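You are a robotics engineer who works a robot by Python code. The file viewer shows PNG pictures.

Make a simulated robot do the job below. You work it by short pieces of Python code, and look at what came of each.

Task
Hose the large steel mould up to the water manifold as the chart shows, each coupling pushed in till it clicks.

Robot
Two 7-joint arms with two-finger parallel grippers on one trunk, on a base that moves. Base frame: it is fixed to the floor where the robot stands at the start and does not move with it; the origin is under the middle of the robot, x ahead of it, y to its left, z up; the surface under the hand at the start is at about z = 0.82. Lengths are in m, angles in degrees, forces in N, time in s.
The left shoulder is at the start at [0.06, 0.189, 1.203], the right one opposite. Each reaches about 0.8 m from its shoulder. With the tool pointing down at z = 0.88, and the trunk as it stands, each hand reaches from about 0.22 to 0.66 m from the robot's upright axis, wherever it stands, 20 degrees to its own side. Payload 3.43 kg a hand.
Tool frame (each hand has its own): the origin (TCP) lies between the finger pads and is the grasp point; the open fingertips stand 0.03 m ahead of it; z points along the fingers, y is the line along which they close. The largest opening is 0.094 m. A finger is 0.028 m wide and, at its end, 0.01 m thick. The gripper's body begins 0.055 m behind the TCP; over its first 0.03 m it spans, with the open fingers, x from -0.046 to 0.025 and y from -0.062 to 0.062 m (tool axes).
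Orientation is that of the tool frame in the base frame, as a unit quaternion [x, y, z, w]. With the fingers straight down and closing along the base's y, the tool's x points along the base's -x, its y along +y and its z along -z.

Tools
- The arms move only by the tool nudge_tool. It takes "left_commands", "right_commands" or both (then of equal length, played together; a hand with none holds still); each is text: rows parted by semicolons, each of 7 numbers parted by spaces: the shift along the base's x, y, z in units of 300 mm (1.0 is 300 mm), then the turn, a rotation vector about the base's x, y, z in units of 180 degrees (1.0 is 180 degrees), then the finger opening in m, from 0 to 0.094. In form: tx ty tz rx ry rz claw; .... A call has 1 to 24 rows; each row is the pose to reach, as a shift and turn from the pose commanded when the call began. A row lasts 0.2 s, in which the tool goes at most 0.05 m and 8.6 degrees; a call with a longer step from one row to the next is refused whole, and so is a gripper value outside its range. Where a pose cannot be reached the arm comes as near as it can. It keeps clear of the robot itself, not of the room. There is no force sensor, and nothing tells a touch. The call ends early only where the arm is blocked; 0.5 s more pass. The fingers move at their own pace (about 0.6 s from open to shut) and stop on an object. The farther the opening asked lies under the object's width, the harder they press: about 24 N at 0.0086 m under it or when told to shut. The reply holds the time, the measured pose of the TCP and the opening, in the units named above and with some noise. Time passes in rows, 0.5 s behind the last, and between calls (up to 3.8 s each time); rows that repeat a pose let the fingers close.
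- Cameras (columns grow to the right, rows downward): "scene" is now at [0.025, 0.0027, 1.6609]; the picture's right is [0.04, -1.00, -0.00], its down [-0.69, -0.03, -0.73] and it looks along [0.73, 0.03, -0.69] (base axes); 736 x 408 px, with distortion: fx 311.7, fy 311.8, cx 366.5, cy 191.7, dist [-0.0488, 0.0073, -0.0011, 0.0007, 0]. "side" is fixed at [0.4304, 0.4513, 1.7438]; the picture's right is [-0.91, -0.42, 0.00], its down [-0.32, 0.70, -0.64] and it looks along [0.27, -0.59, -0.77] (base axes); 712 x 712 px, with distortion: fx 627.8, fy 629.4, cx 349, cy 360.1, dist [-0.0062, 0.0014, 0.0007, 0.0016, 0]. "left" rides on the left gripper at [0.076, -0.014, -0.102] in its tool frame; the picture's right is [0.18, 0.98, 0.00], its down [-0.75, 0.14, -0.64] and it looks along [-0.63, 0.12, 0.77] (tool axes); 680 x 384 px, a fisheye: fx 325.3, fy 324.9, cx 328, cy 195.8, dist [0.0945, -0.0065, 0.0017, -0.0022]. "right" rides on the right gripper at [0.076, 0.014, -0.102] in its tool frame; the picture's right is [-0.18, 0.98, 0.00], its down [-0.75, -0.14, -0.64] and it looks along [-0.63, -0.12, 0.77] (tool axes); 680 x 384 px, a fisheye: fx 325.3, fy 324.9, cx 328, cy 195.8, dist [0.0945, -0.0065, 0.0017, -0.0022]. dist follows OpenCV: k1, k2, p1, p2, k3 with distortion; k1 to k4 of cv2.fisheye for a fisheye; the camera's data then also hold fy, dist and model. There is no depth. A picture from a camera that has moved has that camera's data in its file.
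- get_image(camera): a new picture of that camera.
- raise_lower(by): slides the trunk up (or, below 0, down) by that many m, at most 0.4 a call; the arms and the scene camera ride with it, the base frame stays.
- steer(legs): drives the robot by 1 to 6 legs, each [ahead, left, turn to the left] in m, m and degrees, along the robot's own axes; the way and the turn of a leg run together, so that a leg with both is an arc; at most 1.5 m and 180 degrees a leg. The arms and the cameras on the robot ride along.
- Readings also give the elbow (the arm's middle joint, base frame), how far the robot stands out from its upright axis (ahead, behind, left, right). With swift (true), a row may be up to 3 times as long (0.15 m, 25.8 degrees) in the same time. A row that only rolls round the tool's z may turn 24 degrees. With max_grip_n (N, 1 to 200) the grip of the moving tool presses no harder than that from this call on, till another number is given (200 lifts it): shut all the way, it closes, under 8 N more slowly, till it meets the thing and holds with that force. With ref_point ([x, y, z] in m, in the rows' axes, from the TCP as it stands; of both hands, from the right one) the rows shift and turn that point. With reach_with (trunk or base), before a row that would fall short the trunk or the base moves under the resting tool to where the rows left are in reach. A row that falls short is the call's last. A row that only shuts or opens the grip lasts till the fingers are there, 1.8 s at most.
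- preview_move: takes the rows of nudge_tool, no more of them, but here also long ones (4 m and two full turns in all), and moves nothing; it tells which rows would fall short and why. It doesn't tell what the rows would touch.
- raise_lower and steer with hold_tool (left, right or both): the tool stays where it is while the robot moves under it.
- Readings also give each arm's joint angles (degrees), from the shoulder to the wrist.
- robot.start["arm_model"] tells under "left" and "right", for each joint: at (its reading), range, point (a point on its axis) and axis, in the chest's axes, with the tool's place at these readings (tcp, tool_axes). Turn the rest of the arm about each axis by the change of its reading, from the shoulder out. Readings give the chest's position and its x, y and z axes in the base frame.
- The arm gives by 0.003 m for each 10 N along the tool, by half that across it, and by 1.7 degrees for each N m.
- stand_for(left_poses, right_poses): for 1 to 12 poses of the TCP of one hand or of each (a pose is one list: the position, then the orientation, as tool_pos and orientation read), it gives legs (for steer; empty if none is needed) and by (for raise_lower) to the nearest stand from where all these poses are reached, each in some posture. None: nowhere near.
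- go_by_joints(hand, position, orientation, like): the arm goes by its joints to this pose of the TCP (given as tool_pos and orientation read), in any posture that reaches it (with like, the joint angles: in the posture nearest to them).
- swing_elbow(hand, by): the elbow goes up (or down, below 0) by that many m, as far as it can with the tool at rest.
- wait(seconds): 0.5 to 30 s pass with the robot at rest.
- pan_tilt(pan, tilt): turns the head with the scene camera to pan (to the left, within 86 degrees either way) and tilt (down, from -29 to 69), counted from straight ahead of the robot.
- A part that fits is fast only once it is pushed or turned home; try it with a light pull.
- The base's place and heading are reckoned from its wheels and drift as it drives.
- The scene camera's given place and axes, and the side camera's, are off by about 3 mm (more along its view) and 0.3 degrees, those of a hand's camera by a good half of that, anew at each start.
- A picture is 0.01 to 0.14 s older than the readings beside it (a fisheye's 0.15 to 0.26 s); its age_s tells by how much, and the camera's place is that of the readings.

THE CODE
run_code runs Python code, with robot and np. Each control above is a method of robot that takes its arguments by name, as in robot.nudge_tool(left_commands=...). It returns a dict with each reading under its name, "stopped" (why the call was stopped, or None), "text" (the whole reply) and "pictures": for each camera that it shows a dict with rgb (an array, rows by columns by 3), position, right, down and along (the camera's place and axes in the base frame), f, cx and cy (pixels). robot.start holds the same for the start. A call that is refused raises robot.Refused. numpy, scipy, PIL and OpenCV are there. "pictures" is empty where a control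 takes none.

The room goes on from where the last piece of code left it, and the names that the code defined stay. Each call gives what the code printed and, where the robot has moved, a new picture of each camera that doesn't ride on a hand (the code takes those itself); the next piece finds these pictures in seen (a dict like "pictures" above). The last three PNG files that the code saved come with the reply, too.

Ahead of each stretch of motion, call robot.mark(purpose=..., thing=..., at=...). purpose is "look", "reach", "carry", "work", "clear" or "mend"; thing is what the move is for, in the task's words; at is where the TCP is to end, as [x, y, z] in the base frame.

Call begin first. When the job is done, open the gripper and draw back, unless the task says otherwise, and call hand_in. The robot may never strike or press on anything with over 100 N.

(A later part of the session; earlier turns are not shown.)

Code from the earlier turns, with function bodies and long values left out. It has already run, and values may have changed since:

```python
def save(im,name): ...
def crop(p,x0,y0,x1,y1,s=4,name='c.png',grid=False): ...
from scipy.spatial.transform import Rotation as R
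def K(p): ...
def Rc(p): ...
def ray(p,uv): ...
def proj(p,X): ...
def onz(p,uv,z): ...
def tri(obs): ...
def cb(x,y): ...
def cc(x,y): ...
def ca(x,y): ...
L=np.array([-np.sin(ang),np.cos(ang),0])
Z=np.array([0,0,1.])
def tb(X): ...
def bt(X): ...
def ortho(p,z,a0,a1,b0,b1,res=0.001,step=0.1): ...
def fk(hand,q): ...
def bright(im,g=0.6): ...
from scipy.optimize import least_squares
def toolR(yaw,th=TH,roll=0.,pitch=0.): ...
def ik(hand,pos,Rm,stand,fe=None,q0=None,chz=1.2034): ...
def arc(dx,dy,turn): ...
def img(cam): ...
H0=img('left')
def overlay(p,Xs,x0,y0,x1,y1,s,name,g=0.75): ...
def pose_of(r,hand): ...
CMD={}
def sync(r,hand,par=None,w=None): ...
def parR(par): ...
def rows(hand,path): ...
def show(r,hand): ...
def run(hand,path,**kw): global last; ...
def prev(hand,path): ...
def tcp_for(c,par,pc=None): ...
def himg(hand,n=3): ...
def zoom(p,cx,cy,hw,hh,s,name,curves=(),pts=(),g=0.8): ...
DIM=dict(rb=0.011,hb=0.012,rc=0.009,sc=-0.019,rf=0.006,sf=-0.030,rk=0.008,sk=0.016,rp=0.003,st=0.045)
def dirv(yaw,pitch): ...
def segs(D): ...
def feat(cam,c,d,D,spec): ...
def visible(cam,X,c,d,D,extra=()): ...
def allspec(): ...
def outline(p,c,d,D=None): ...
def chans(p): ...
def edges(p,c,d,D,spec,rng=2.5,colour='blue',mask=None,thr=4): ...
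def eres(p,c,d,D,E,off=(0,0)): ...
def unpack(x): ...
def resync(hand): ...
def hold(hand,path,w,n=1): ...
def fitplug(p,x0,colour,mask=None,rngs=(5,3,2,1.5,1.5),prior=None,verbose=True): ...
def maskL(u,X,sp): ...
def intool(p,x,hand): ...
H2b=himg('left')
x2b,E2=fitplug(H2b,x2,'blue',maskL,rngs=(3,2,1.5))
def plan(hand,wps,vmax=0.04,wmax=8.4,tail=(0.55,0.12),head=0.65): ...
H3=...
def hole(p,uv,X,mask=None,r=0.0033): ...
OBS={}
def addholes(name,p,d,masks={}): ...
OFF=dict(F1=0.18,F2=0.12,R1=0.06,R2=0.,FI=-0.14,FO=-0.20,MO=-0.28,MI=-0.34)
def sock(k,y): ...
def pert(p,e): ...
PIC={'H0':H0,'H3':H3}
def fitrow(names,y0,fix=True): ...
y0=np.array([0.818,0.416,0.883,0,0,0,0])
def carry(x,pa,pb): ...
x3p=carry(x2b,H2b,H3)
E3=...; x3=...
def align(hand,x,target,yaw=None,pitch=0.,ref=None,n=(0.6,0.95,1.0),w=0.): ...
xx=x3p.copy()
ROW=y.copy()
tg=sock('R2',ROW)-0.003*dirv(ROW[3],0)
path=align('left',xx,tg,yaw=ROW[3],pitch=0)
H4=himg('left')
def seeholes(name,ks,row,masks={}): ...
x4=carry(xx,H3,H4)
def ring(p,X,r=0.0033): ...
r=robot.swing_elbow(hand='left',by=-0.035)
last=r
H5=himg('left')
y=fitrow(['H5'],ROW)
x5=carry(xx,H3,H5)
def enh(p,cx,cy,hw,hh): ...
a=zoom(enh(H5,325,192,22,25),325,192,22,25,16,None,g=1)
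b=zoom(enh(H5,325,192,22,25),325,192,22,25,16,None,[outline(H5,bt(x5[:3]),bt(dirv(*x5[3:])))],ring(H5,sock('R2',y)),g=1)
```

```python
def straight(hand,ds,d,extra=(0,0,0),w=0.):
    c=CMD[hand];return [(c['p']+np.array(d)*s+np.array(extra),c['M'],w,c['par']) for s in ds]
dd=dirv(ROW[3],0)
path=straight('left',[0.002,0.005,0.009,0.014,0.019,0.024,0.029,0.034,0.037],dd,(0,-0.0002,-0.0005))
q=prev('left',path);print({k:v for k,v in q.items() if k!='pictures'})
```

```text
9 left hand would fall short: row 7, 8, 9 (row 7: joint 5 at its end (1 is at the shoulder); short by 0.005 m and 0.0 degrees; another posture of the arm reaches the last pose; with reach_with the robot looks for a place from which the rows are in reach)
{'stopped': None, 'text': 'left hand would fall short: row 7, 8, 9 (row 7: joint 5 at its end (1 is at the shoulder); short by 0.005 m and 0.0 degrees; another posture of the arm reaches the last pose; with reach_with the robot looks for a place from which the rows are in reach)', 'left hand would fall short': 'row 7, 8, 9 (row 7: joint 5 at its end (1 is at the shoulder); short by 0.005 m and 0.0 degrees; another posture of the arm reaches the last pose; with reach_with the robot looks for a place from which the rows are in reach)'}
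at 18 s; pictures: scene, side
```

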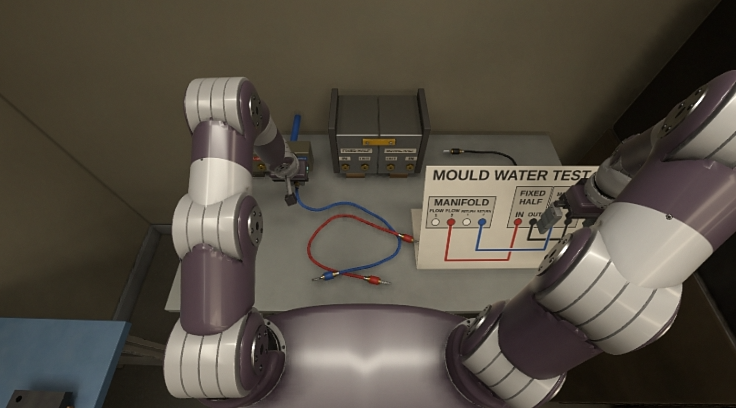

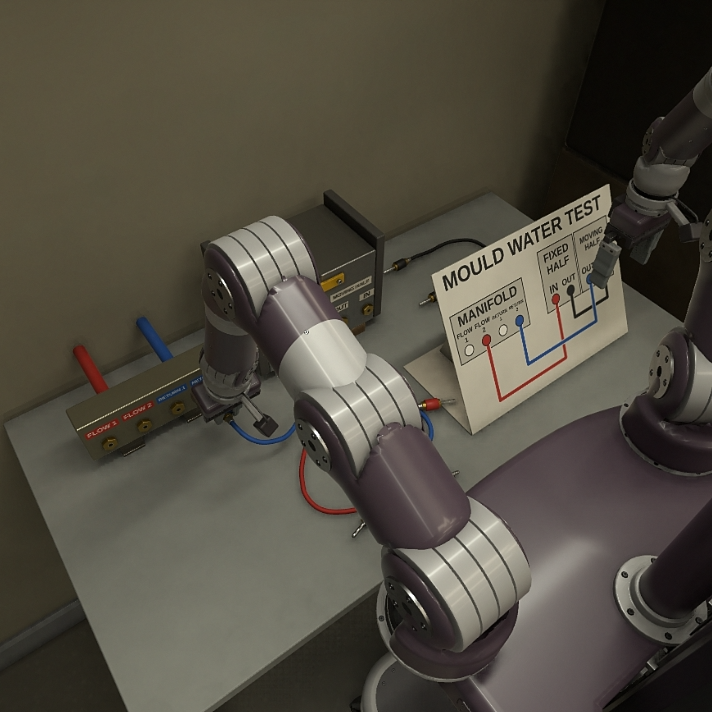

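```python
q=np.array(last['left_joint angles']);q2=q.copy();q2[5]=5
print(fk('left',q)[1][:,2],fk('left',q2)[1][:,2])
def rolled(hand,x,items,extra=(0,0,0),d=None,w=0.):
    "items: (advance, roll deg to the left) about the held plug's axis"
    c=CMD[hand];t,M=pose_of(last,hand);ax=dirv(*x[3:5]);d=ax if d is None else d;out=[]
    for s,ro in items:
        Q=R.from_rotvec(-ax*np.radians(ro)).as_matrix()
        par=c['par'].copy();par[2]+=ro
        out.append((c['p']+d*s+np.array(extra)+(x[:3]+Q@(t-x[:3])-t),Q@c['M'],w,par))
    return out
for ro in (7,-7):
    path=rolled('left',x5,[(0,ro*0.4),(0,ro*0.85),(0,ro)]+[(s,ro) for s in [0.002,0.005,0.009,0.014,0.019,0.024,0.029,0.034,0.037]],(0,-0.0002,-0.0005),dd)
    print(ro,path[-1][1][:,2]);prev('left',path)
```

```text
[ 0.3571  0.0004 -0.9341] [ 0.3136  0.0911 -0.9452]
7 [ 0.3576 -0.1167 -0.9265]
12 every row is in reach
-7 [ 0.3591  0.1103 -0.9267]
12 every row is in reach
at 18 s; pictures: scene, side
```

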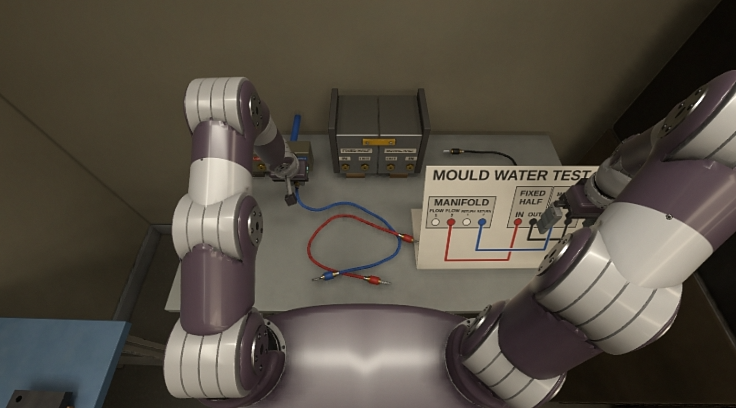

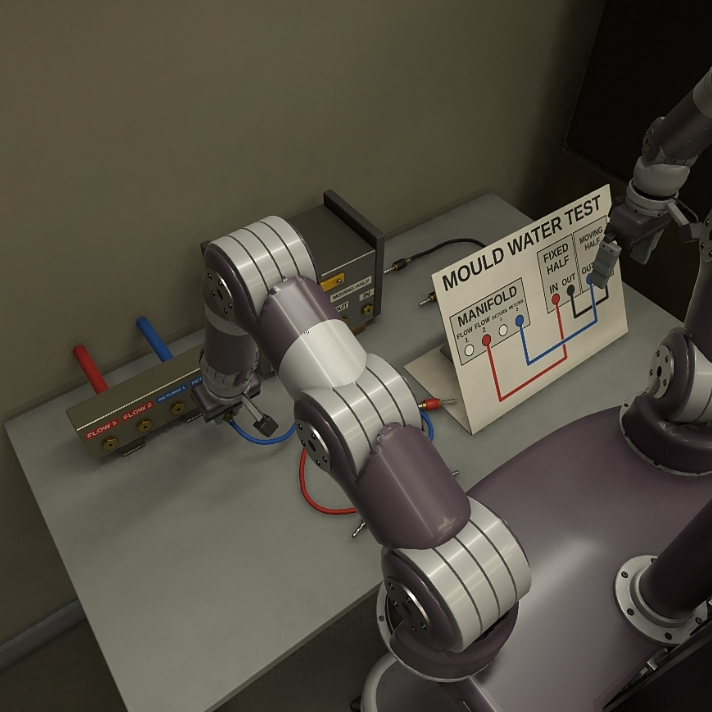

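```python
path=rolled('left',x5,[(0,-3),(0,-6),(0,-7)],(0,-0.0002,-0.0005),dd)
robot.mark(purpose='carry',thing='blue hose coupling to RETURN 2',at=[float(v) for v in bt(path[-1][0])])
r=run('left',path)
def check(name,hand,k,others,xref,pref,cxy=(325,192)):
    p=himg(hand);PIC[name]=p
    seeholes(name,others,ROW);y=fitrow([name],ROW)
    x=carry(xref,pref,p);tip=x[:3]+DIM['st']*dirv(*x[3:]);dv=tip-sock(k,y)
    print('plug',x,'tip-sock mm',np.round(dv*1000,2))
    e=enh(p,cxy[0],cxy[1],22,25)
    a=zoom(e,cxy[0],cxy[1],22,25,16,None,g=1)
    b=zoom(e,cxy[0],cxy[1],22,25,16,None,[outline(p,bt(x[:3]),bt(dirv(*x[3:])))],ring(p,sock(k,y)),g=1)
    save(np.hstack([a,b]),'a.png');crop(bright(p['rgb'],0.8),0,0,680,384,2,'b.png')
    return p,x,y
H6,x6,y6=check('H6','left','R2',['F1','F2','FI','FO'],xx,H3)
```

```text
left t 19.9 stopped None tcp [0.7565 0.4095 0.9088] err mm [-0.9 -1.2 -0.5] rot err [-0.25  0.06 -0.02] w 0.0197 q [-1.4, 41.8, 30.8, 82.8, -62.5, 7.7, 61.3] chest z 1.1981
H6 F1 [548.2379 207.3774] 2.77 pred [549.2899 204.743 ]
H6 F2 [488.2279 205.2057] 3.22 pred [489.8257 202.4117]
H6 FI [ 88.6091 189.8152] 3.34 pred [ 89.5281 186.2517]
H6 FO [ 11.9304 186.4568] 3.3 pred [ 12.2083 183.1999]
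row [ 0.8196  0.4153  0.8855 -0.5135  0.0001 -0.     -0.0005] sd [0.0005 0.0006 0.0003 0.1007 0.0009 0.0005 0.0003] 
 rms 0.4881505139536327 pert []
plug [ 0.7685  0.4152  0.8843 -0.6808 -0.0261] tip-sock mm [-6.57 -0.56 -1.23]
at 20 s; pictures: scene, side, a.png, b.png
```

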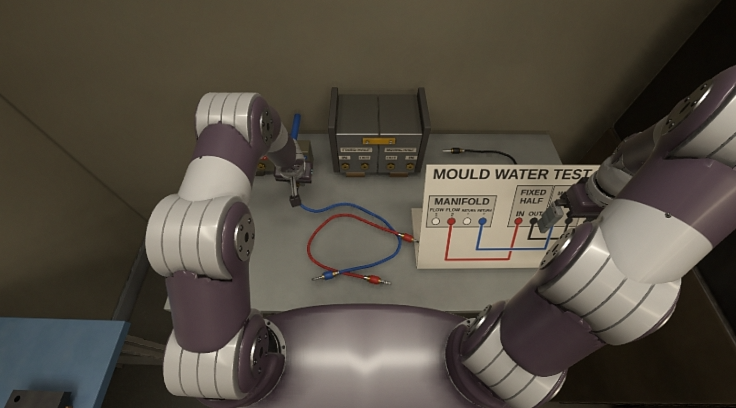

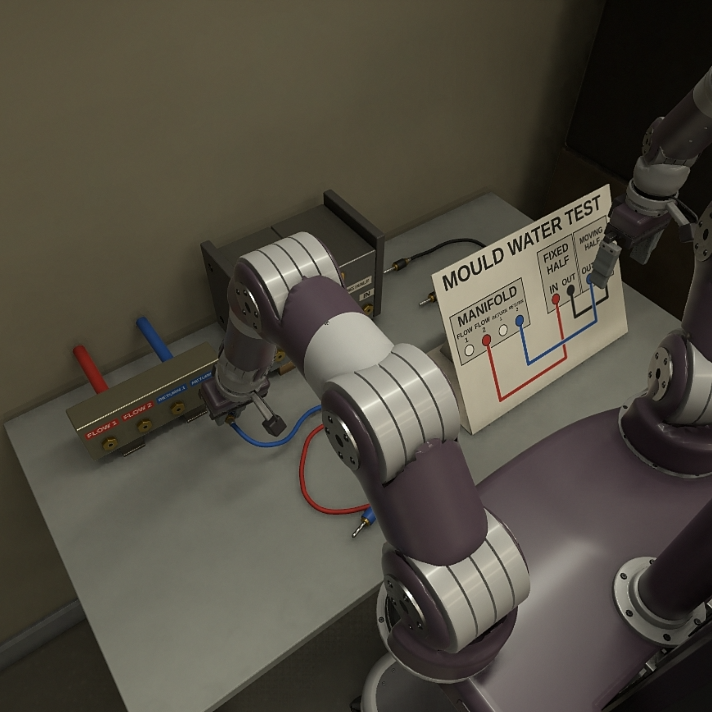

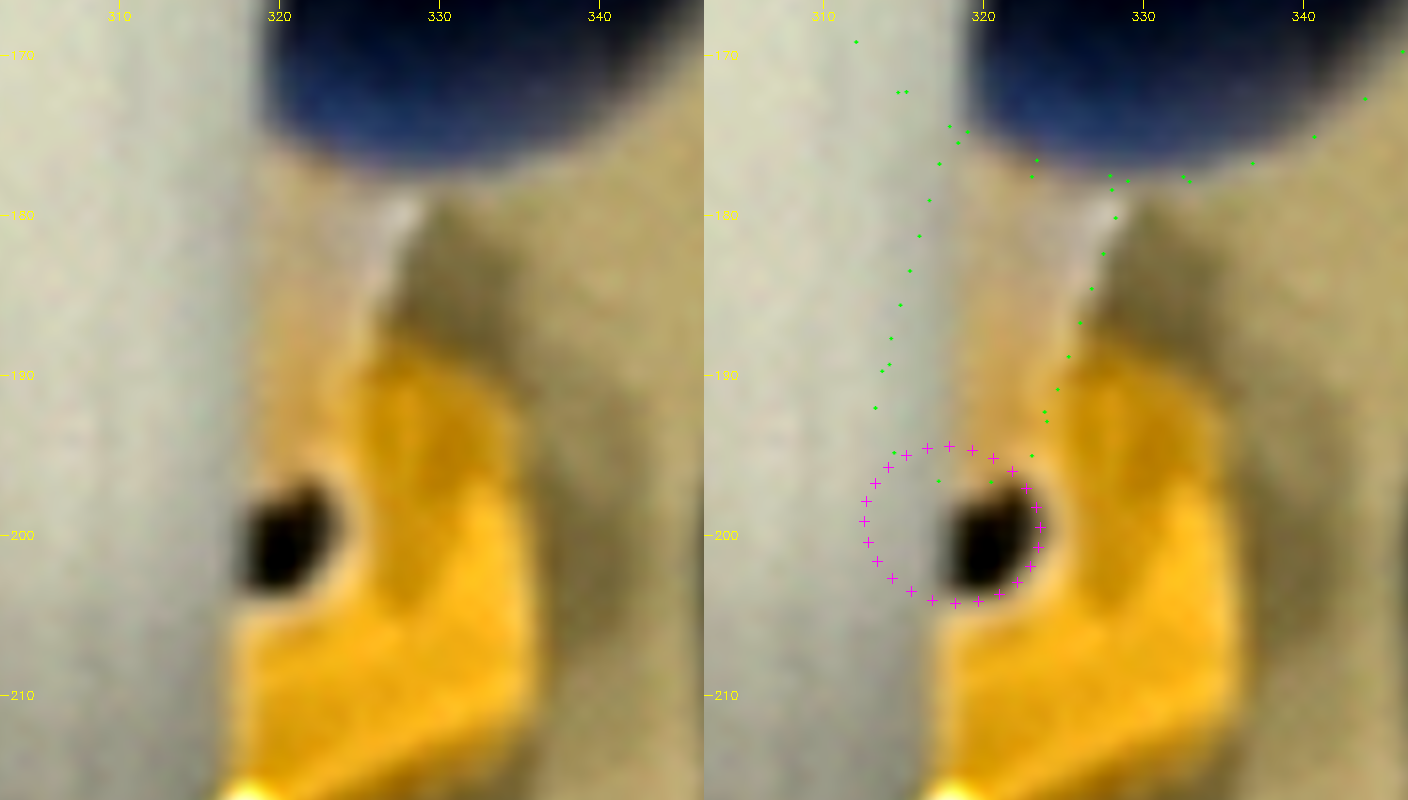

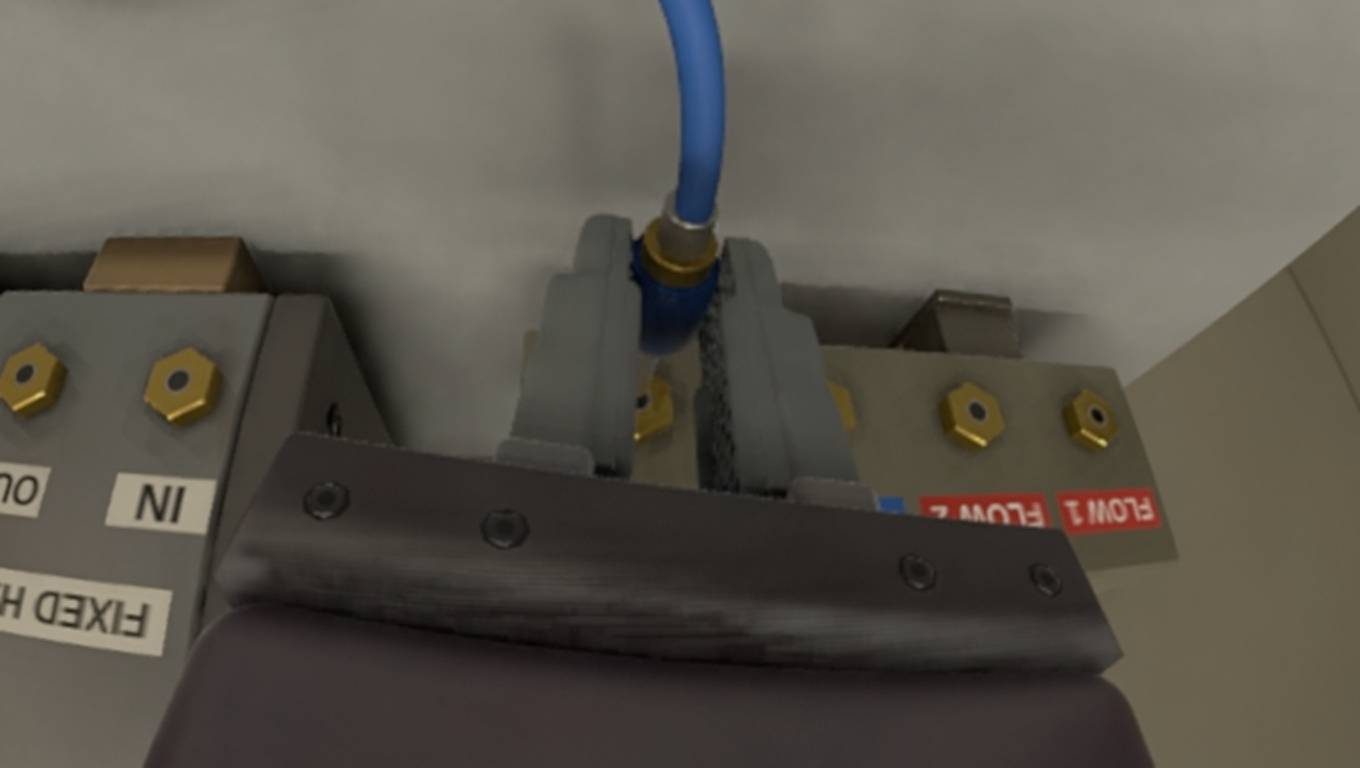

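```python
last=robot.wait(seconds=0.5);show(last,'left')
H7,x7,y7=check('H7','left','R2',['F1','F2','FI','FO'],xx,H3)
```

```text
left t 20.4 stopped None tcp [0.758  0.409  0.9096] err mm [ 0.6 -1.8  0.3] rot err [-0.25  0.06 -0.02] w 0.0197 q [-1.4, 41.9, 30.6, 82.8, -62.3, 7.8, 61.2] chest z 1.1981
H7 F1 [549.1067 206.5713] 2.76 pred [548.4296 205.5199]
H7 F2 [489.1692 204.2784] 3.18 pred [488.7331 203.3608]
H7 FI [ 88.9296 188.5477] 3.34 pred [ 87.6002 187.7882]
H7 FO [ 12.0426 185.2553] 3.29 pred [ 10.4486 184.7393]
row [ 0.8188  0.4169  0.8844 -0.5289  0.0002 -0.0001 -0.0009] sd [0.0005 0.0006 0.0003 0.1004 0.0009 0.0005 0.0003] 
 rms 0.8262544069666635 pert []
plug [ 0.7684  0.4163  0.8834 -0.6554 -0.0235] tip-sock mm [-5.9  -1.19 -0.97]
at 20 s; pictures: scene, side, a.png, b.png
```

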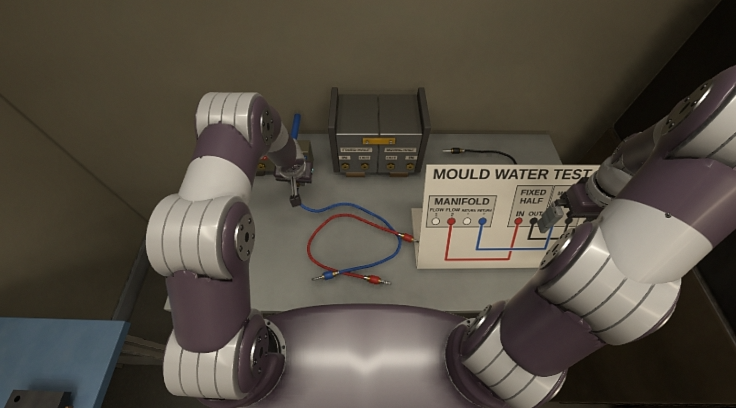

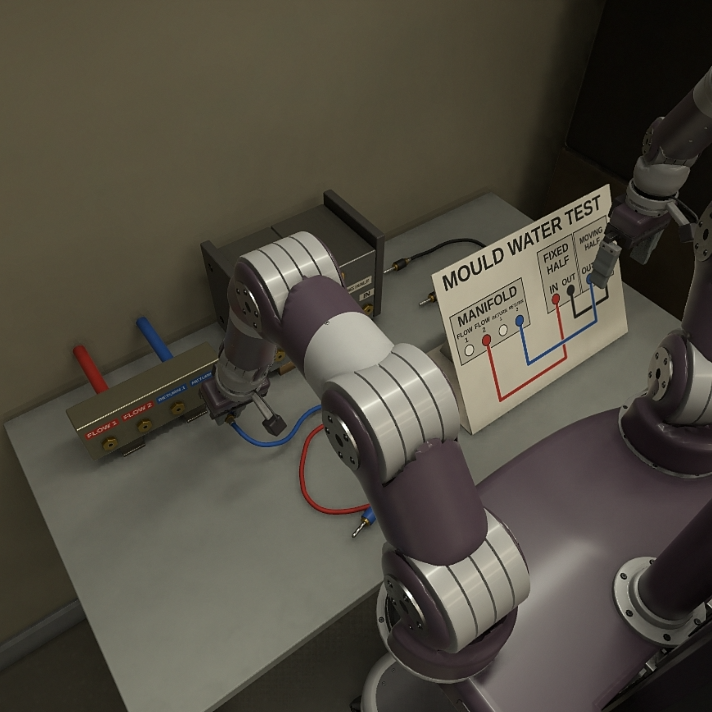

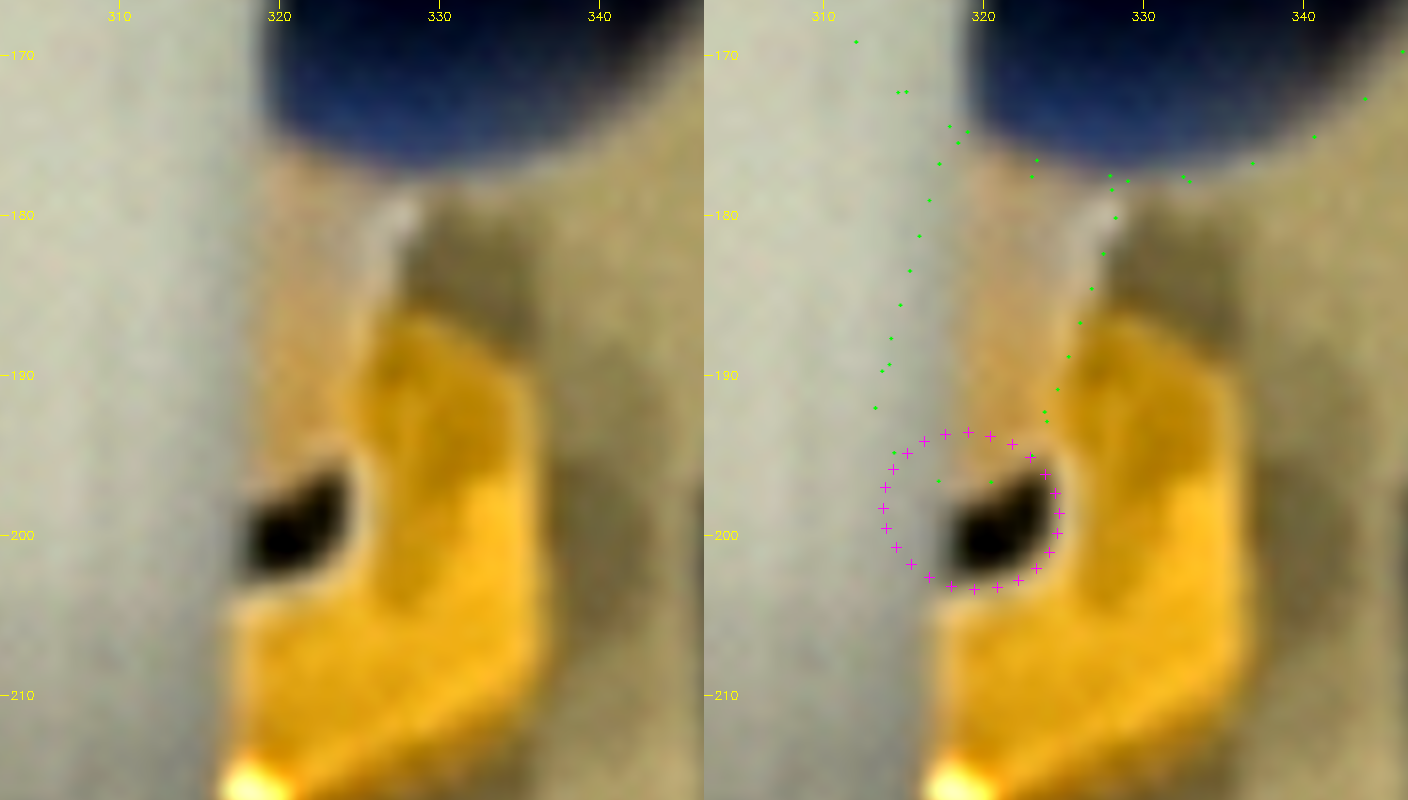

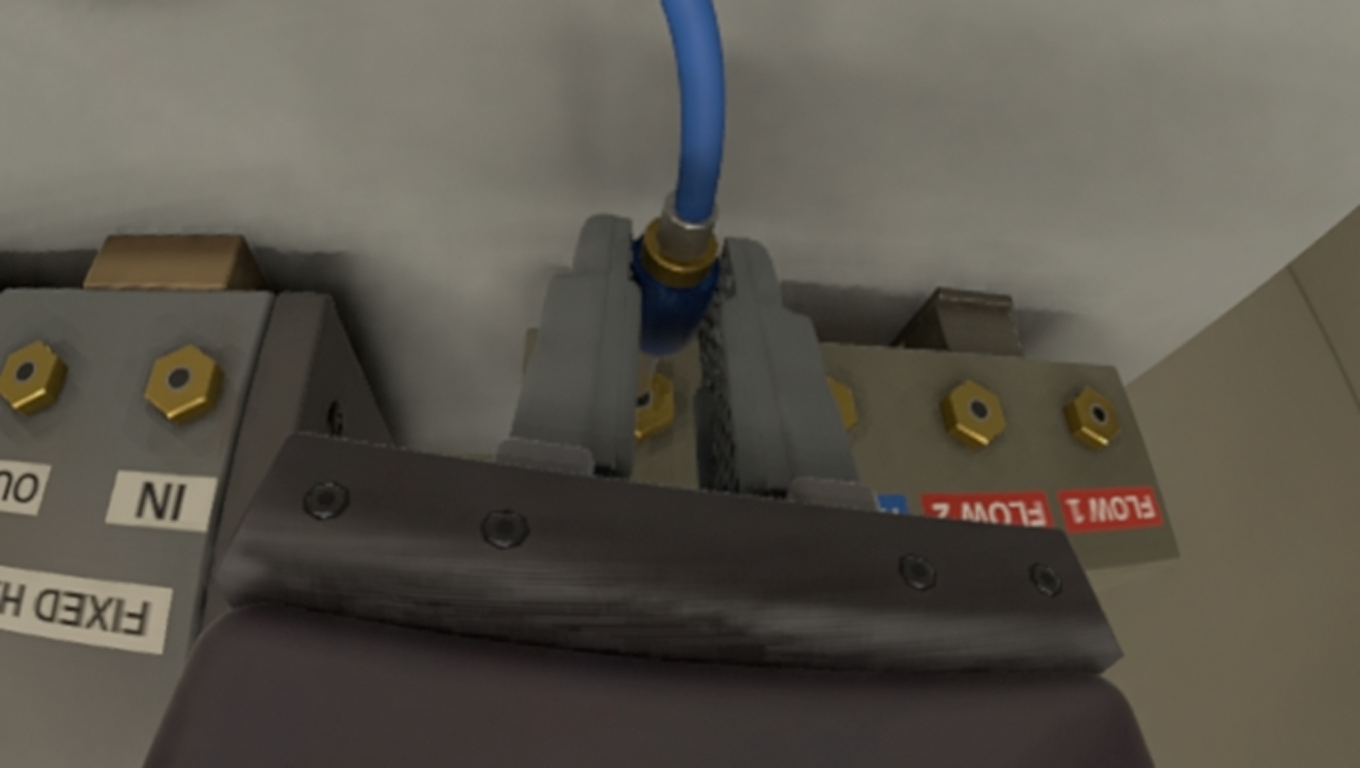

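```python
path=straight('left',[0.002,0.0045,0.007,0.010,0.0135,0.016],dd,(0,0.0008,0.0004))
robot.mark(purpose='work',thing='blue hose coupling into RETURN 2',at=[float(v) for v in bt(path[-1][0]+dd*0.02)])
r=run('left',path)
H8,x8,y8=check('H8','left','R2',['F1','F2','FI'],xx,H3)
```

```text
left t 22.0 stopped None tcp [0.7724 0.4101 0.9084] err mm [-1.  -1.3 -1.3] rot err [-0.2  -0.04 -0.13] w 0.0197 q [-1.1, 48.9, 19.8, 85.6, -55.5, 8.1, 53.9] chest z 1.1987
H8 F1 [561.5891 197.9824] 2.8 pred [560.5475 197.4017]
H8 F2 [500.3023 194.6933] 3.17 pred [499.5652 194.2477]
H8 FI [ 76.1855 176.6091] 3.34 pred [ 74.7137 176.5619]
row [ 0.8169  0.4159  0.8847 -0.7128 -0.0023 -0.0001 -0.0003] sd [0.0009 0.0007 0.0004 0.1605 0.0014 0.0005 0.0004] 
 rms 0.472949306494098 pert []
plug [ 0.7827  0.4176  0.8827 -0.7838 -0.1457] tip-sock mm [10.29  1.06 -2.11]
at 22 s; pictures: scene, side, a.png, b.png
```

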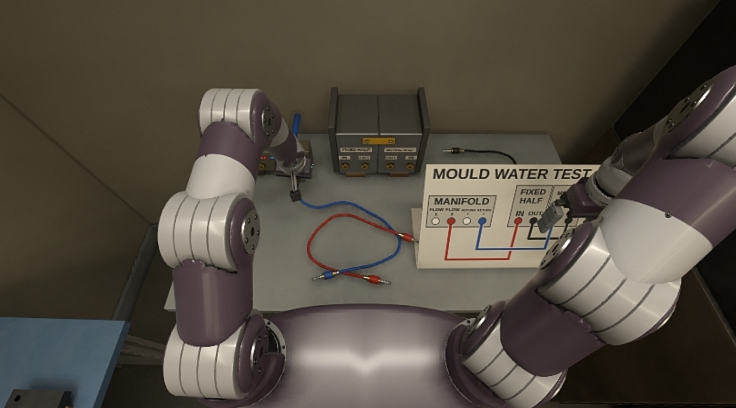

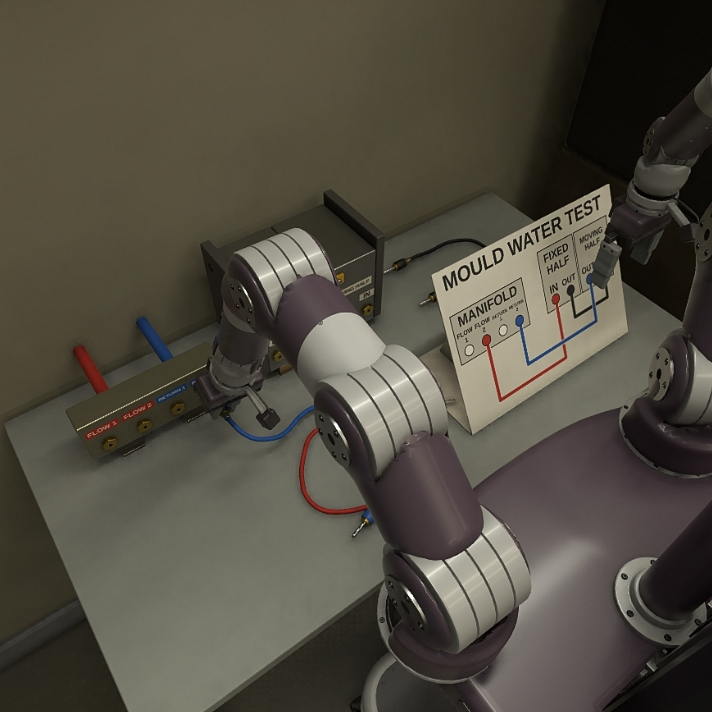

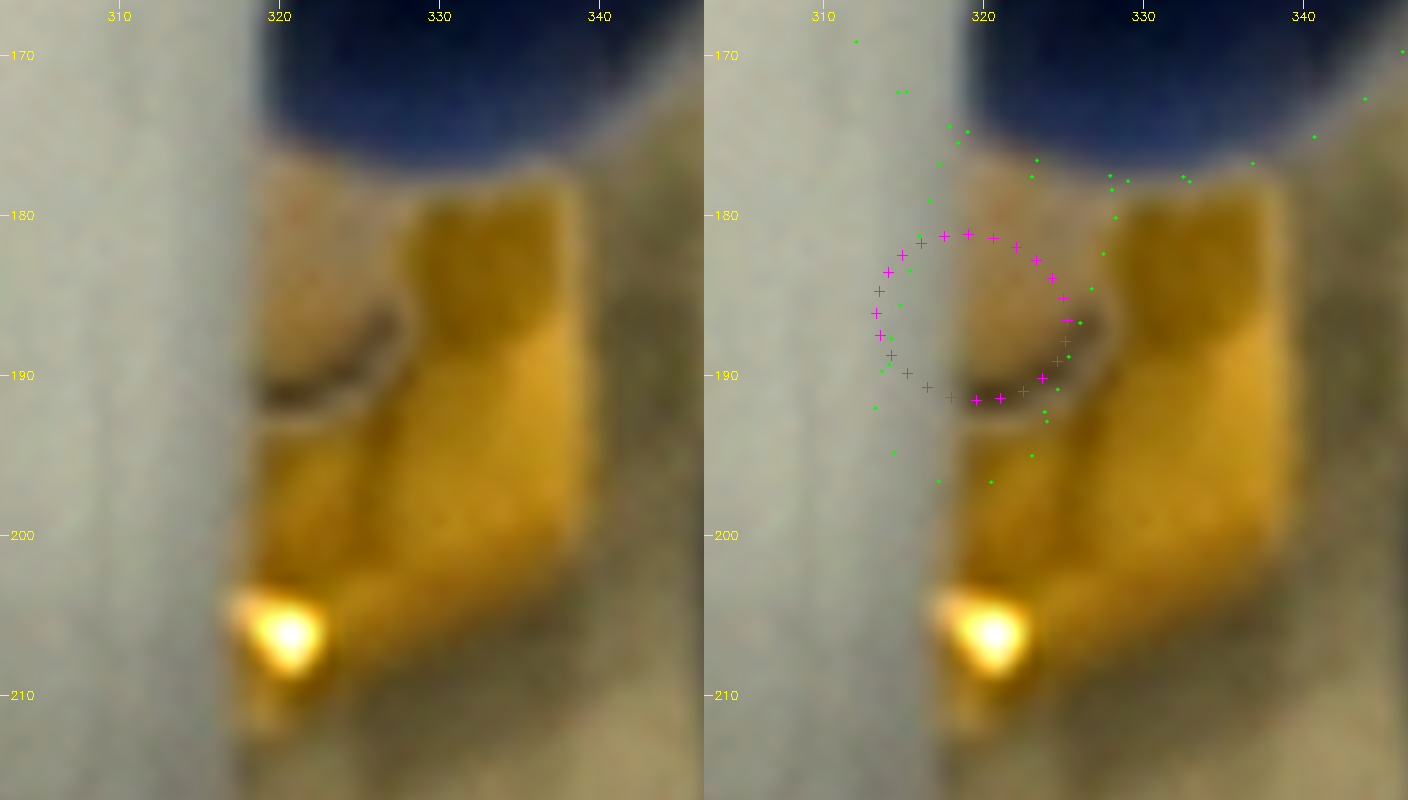

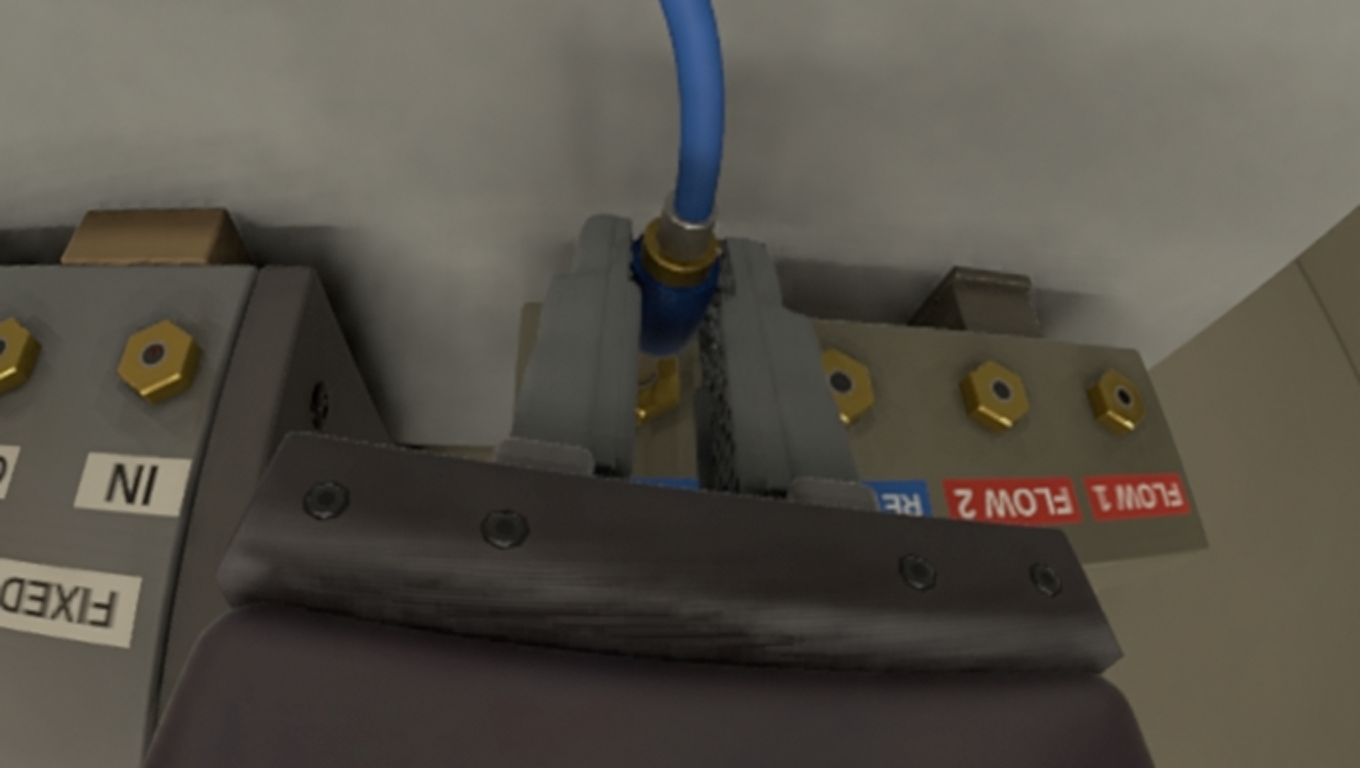

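```python
def fitrow(names,y0,pri=(0.0003,0.0002,0.0002),cen=(0.0002,0,-0.0006)):
    def f(x):
        y=x[:7];r_=[]
        for i,nm in enumerate(names):
            e=np.zeros(6) if i==0 else x[7+6*(i-1):13+6*(i-1)]
            p=pert(PIC[nm],e)
            for k,uv in OBS[nm].items(): r_+=list((proj(p,bt(sock(k,y)))-uv)/0.2)
            if i: r_+=list(e[:3]/0.0012)+list(e[3:]/0.2)
        r_+=list((y[4:7]-cen)/pri)+[(y[3]-y0[3])/0.2]
        return np.array(r_)
    s=least_squares(f,np.r_[y0,np.zeros(6*(len(names)-1))],x_scale='jac')
    sd=np.sqrt(np.diag(np.linalg.inv(s.jac.T@s.jac)))
    print('row',s.x[:7],'sd',sd[:4],'rms',np.round(np.std(s.fun),2));return s.x[:7]
ROW[3]=-0.58
path=straight('left',[0.004,0.009,0.014,0.018,0.021,0.023,0.024],dd,(0,0.0002,0.0008))
robot.mark(purpose='work',thing='blue hose coupling into RETURN 2',at=[float(v) for v in bt(path[-1][0])])
r=run('left',path)
H9,x9,y9=check('H9','left','R2',['F1','F2','R1','FI'],xx,H3,(330,170))
a=zoom(H8,335,160,50,65,7,None,g=0.6);b=zoom(H9,335,160,50,65,7,None,g=0.6);save(np.hstack([a,b]),'c.png')
```

```text
left t 23.5 stopped None tcp [0.7901 0.4096 0.9096] err mm [-7.3 -1.7 -0.9] rot err [-0.31  0.91 -0.15] w 0.0197 q [-1.0, 57.4, 6.5, 88.1, -40.1, 10.3, 38.4] chest z 1.1981
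H9 F1 [576.6885 186.7075] 2.81 pred [576.9093 184.554 ]
H9 F2 [515.1216 181.6506] 3.15 pred [515.4719 179.524 ]
H9 R1 [431.663  175.7068] 3.37 pred [432.1014 173.5572]
H9 FI [ 62.4359 159.5762] 3.36 pred [ 61.7144 157.8692]
row [ 0.819   0.4163  0.8848 -0.5919 -0.      0.     -0.0007] sd [0.0002 0.0002 0.0001 0.0622] rms 0.68
plug [ 0.8     0.4169  0.884  -0.7585 -0.8656] tip-sock mm [25.49  0.04 -1.48]
at 23 s; pictures: scene, side, a.png, b.png, c.png
```

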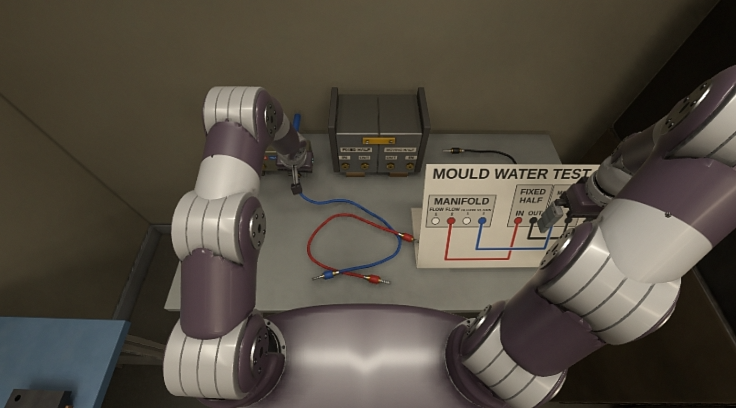

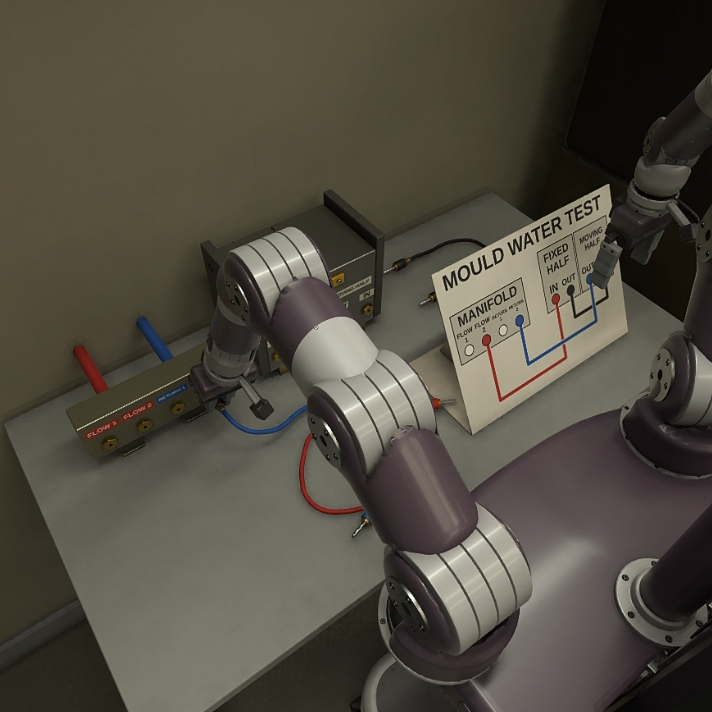

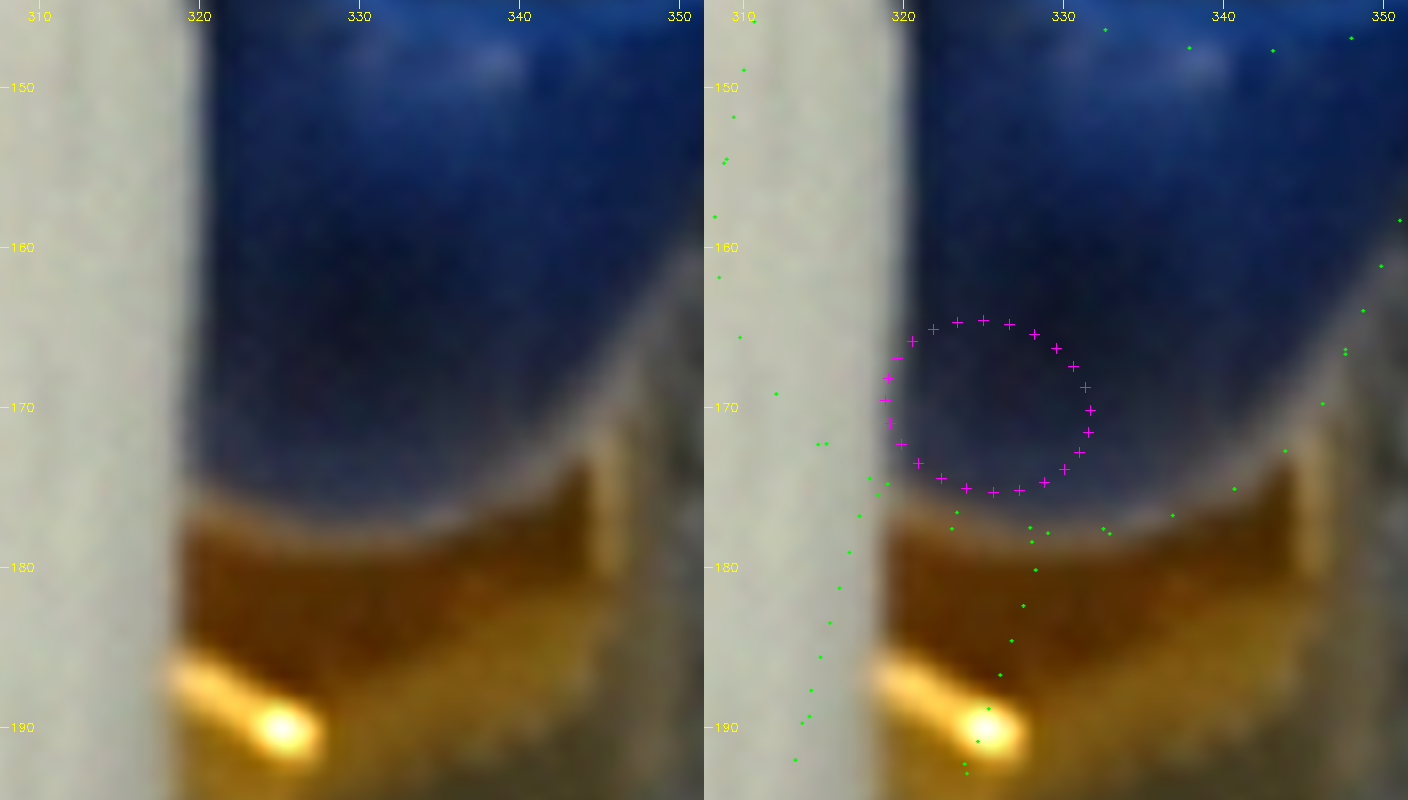

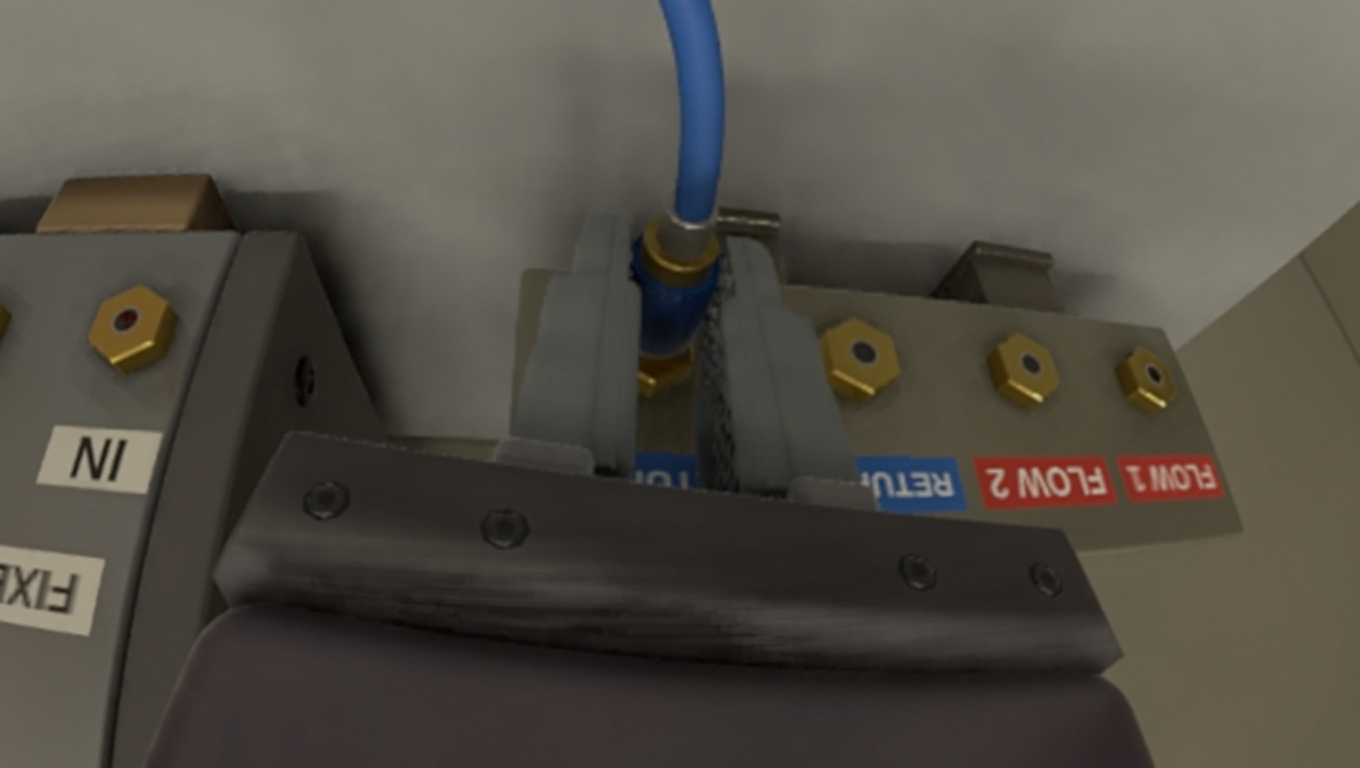

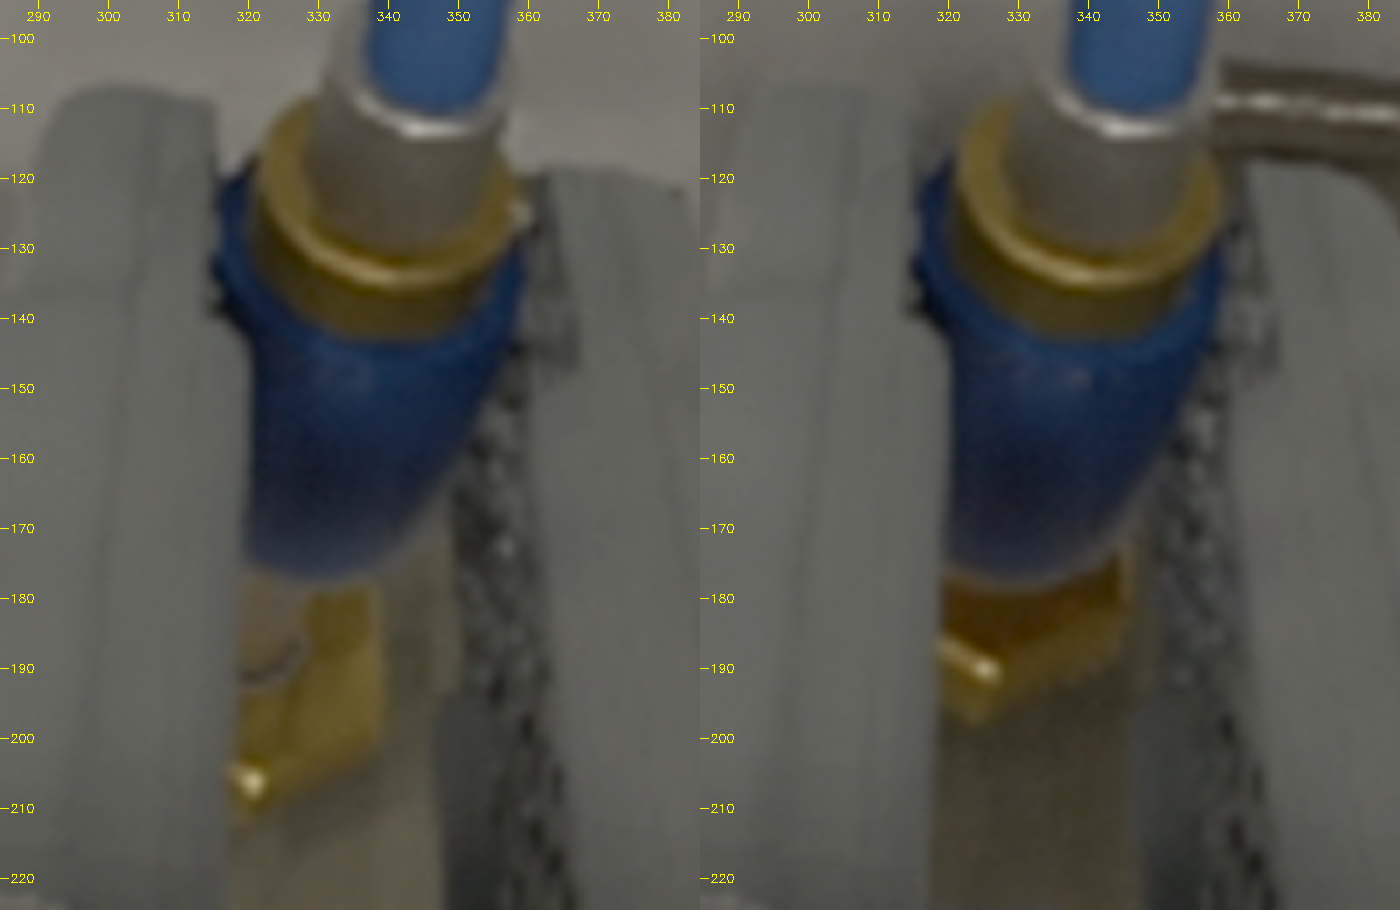

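```python
path=straight('left',[0.0015,0.003,0.0035],dd)
r=run('left',path)
H10,x10,y10=check('H10','left','R2',['F1','F2','R1','FI'],xx,H3,(330,170))
a=zoom(H9,335,160,50,65,7,None,g=0.6);b=zoom(H10,335,160,50,65,7,None,g=0.6);save(np.hstack([a,b]),'c.png')
Sx=img('side');zoom(Sx,220,395,35,35,12,'b.png',g=0.6);
```

```text
left t 24.2 stopped None tcp [0.7924 0.4101 0.9088] err mm [-8.4 -1.2 -1.7] rot err [-0.13  0.94  0.11] w 0.0197 q [-1.1, 58.3, 5.6, 87.5, -38.6, 10.9, 37.0] chest z 1.1978
H10 F1 [579.8884 184.3632] 2.91 pred [577.8702 183.7355]
H10 F2 [518.2126 178.8388] 3.24 pred [516.9494 178.542 ]
H10 R1 [434.2311 172.4585] 3.42 pred [433.9764 172.3651]
H10 FI [ 59.6934 155.9082] 3.34 pred [ 60.9965 156.1639]
row [ 0.8169  0.4157  0.8849 -0.4536 -0.0003  0.     -0.0008] sd [0.0002 0.0002 0.0001 0.0611] rms 1.19
plug [ 0.8013  0.4162  0.884  -0.519  -0.9192] tip-sock mm [28.88  0.02 -1.63]
at 24 s; pictures: scene, side, a.png, c.png, b.png
```

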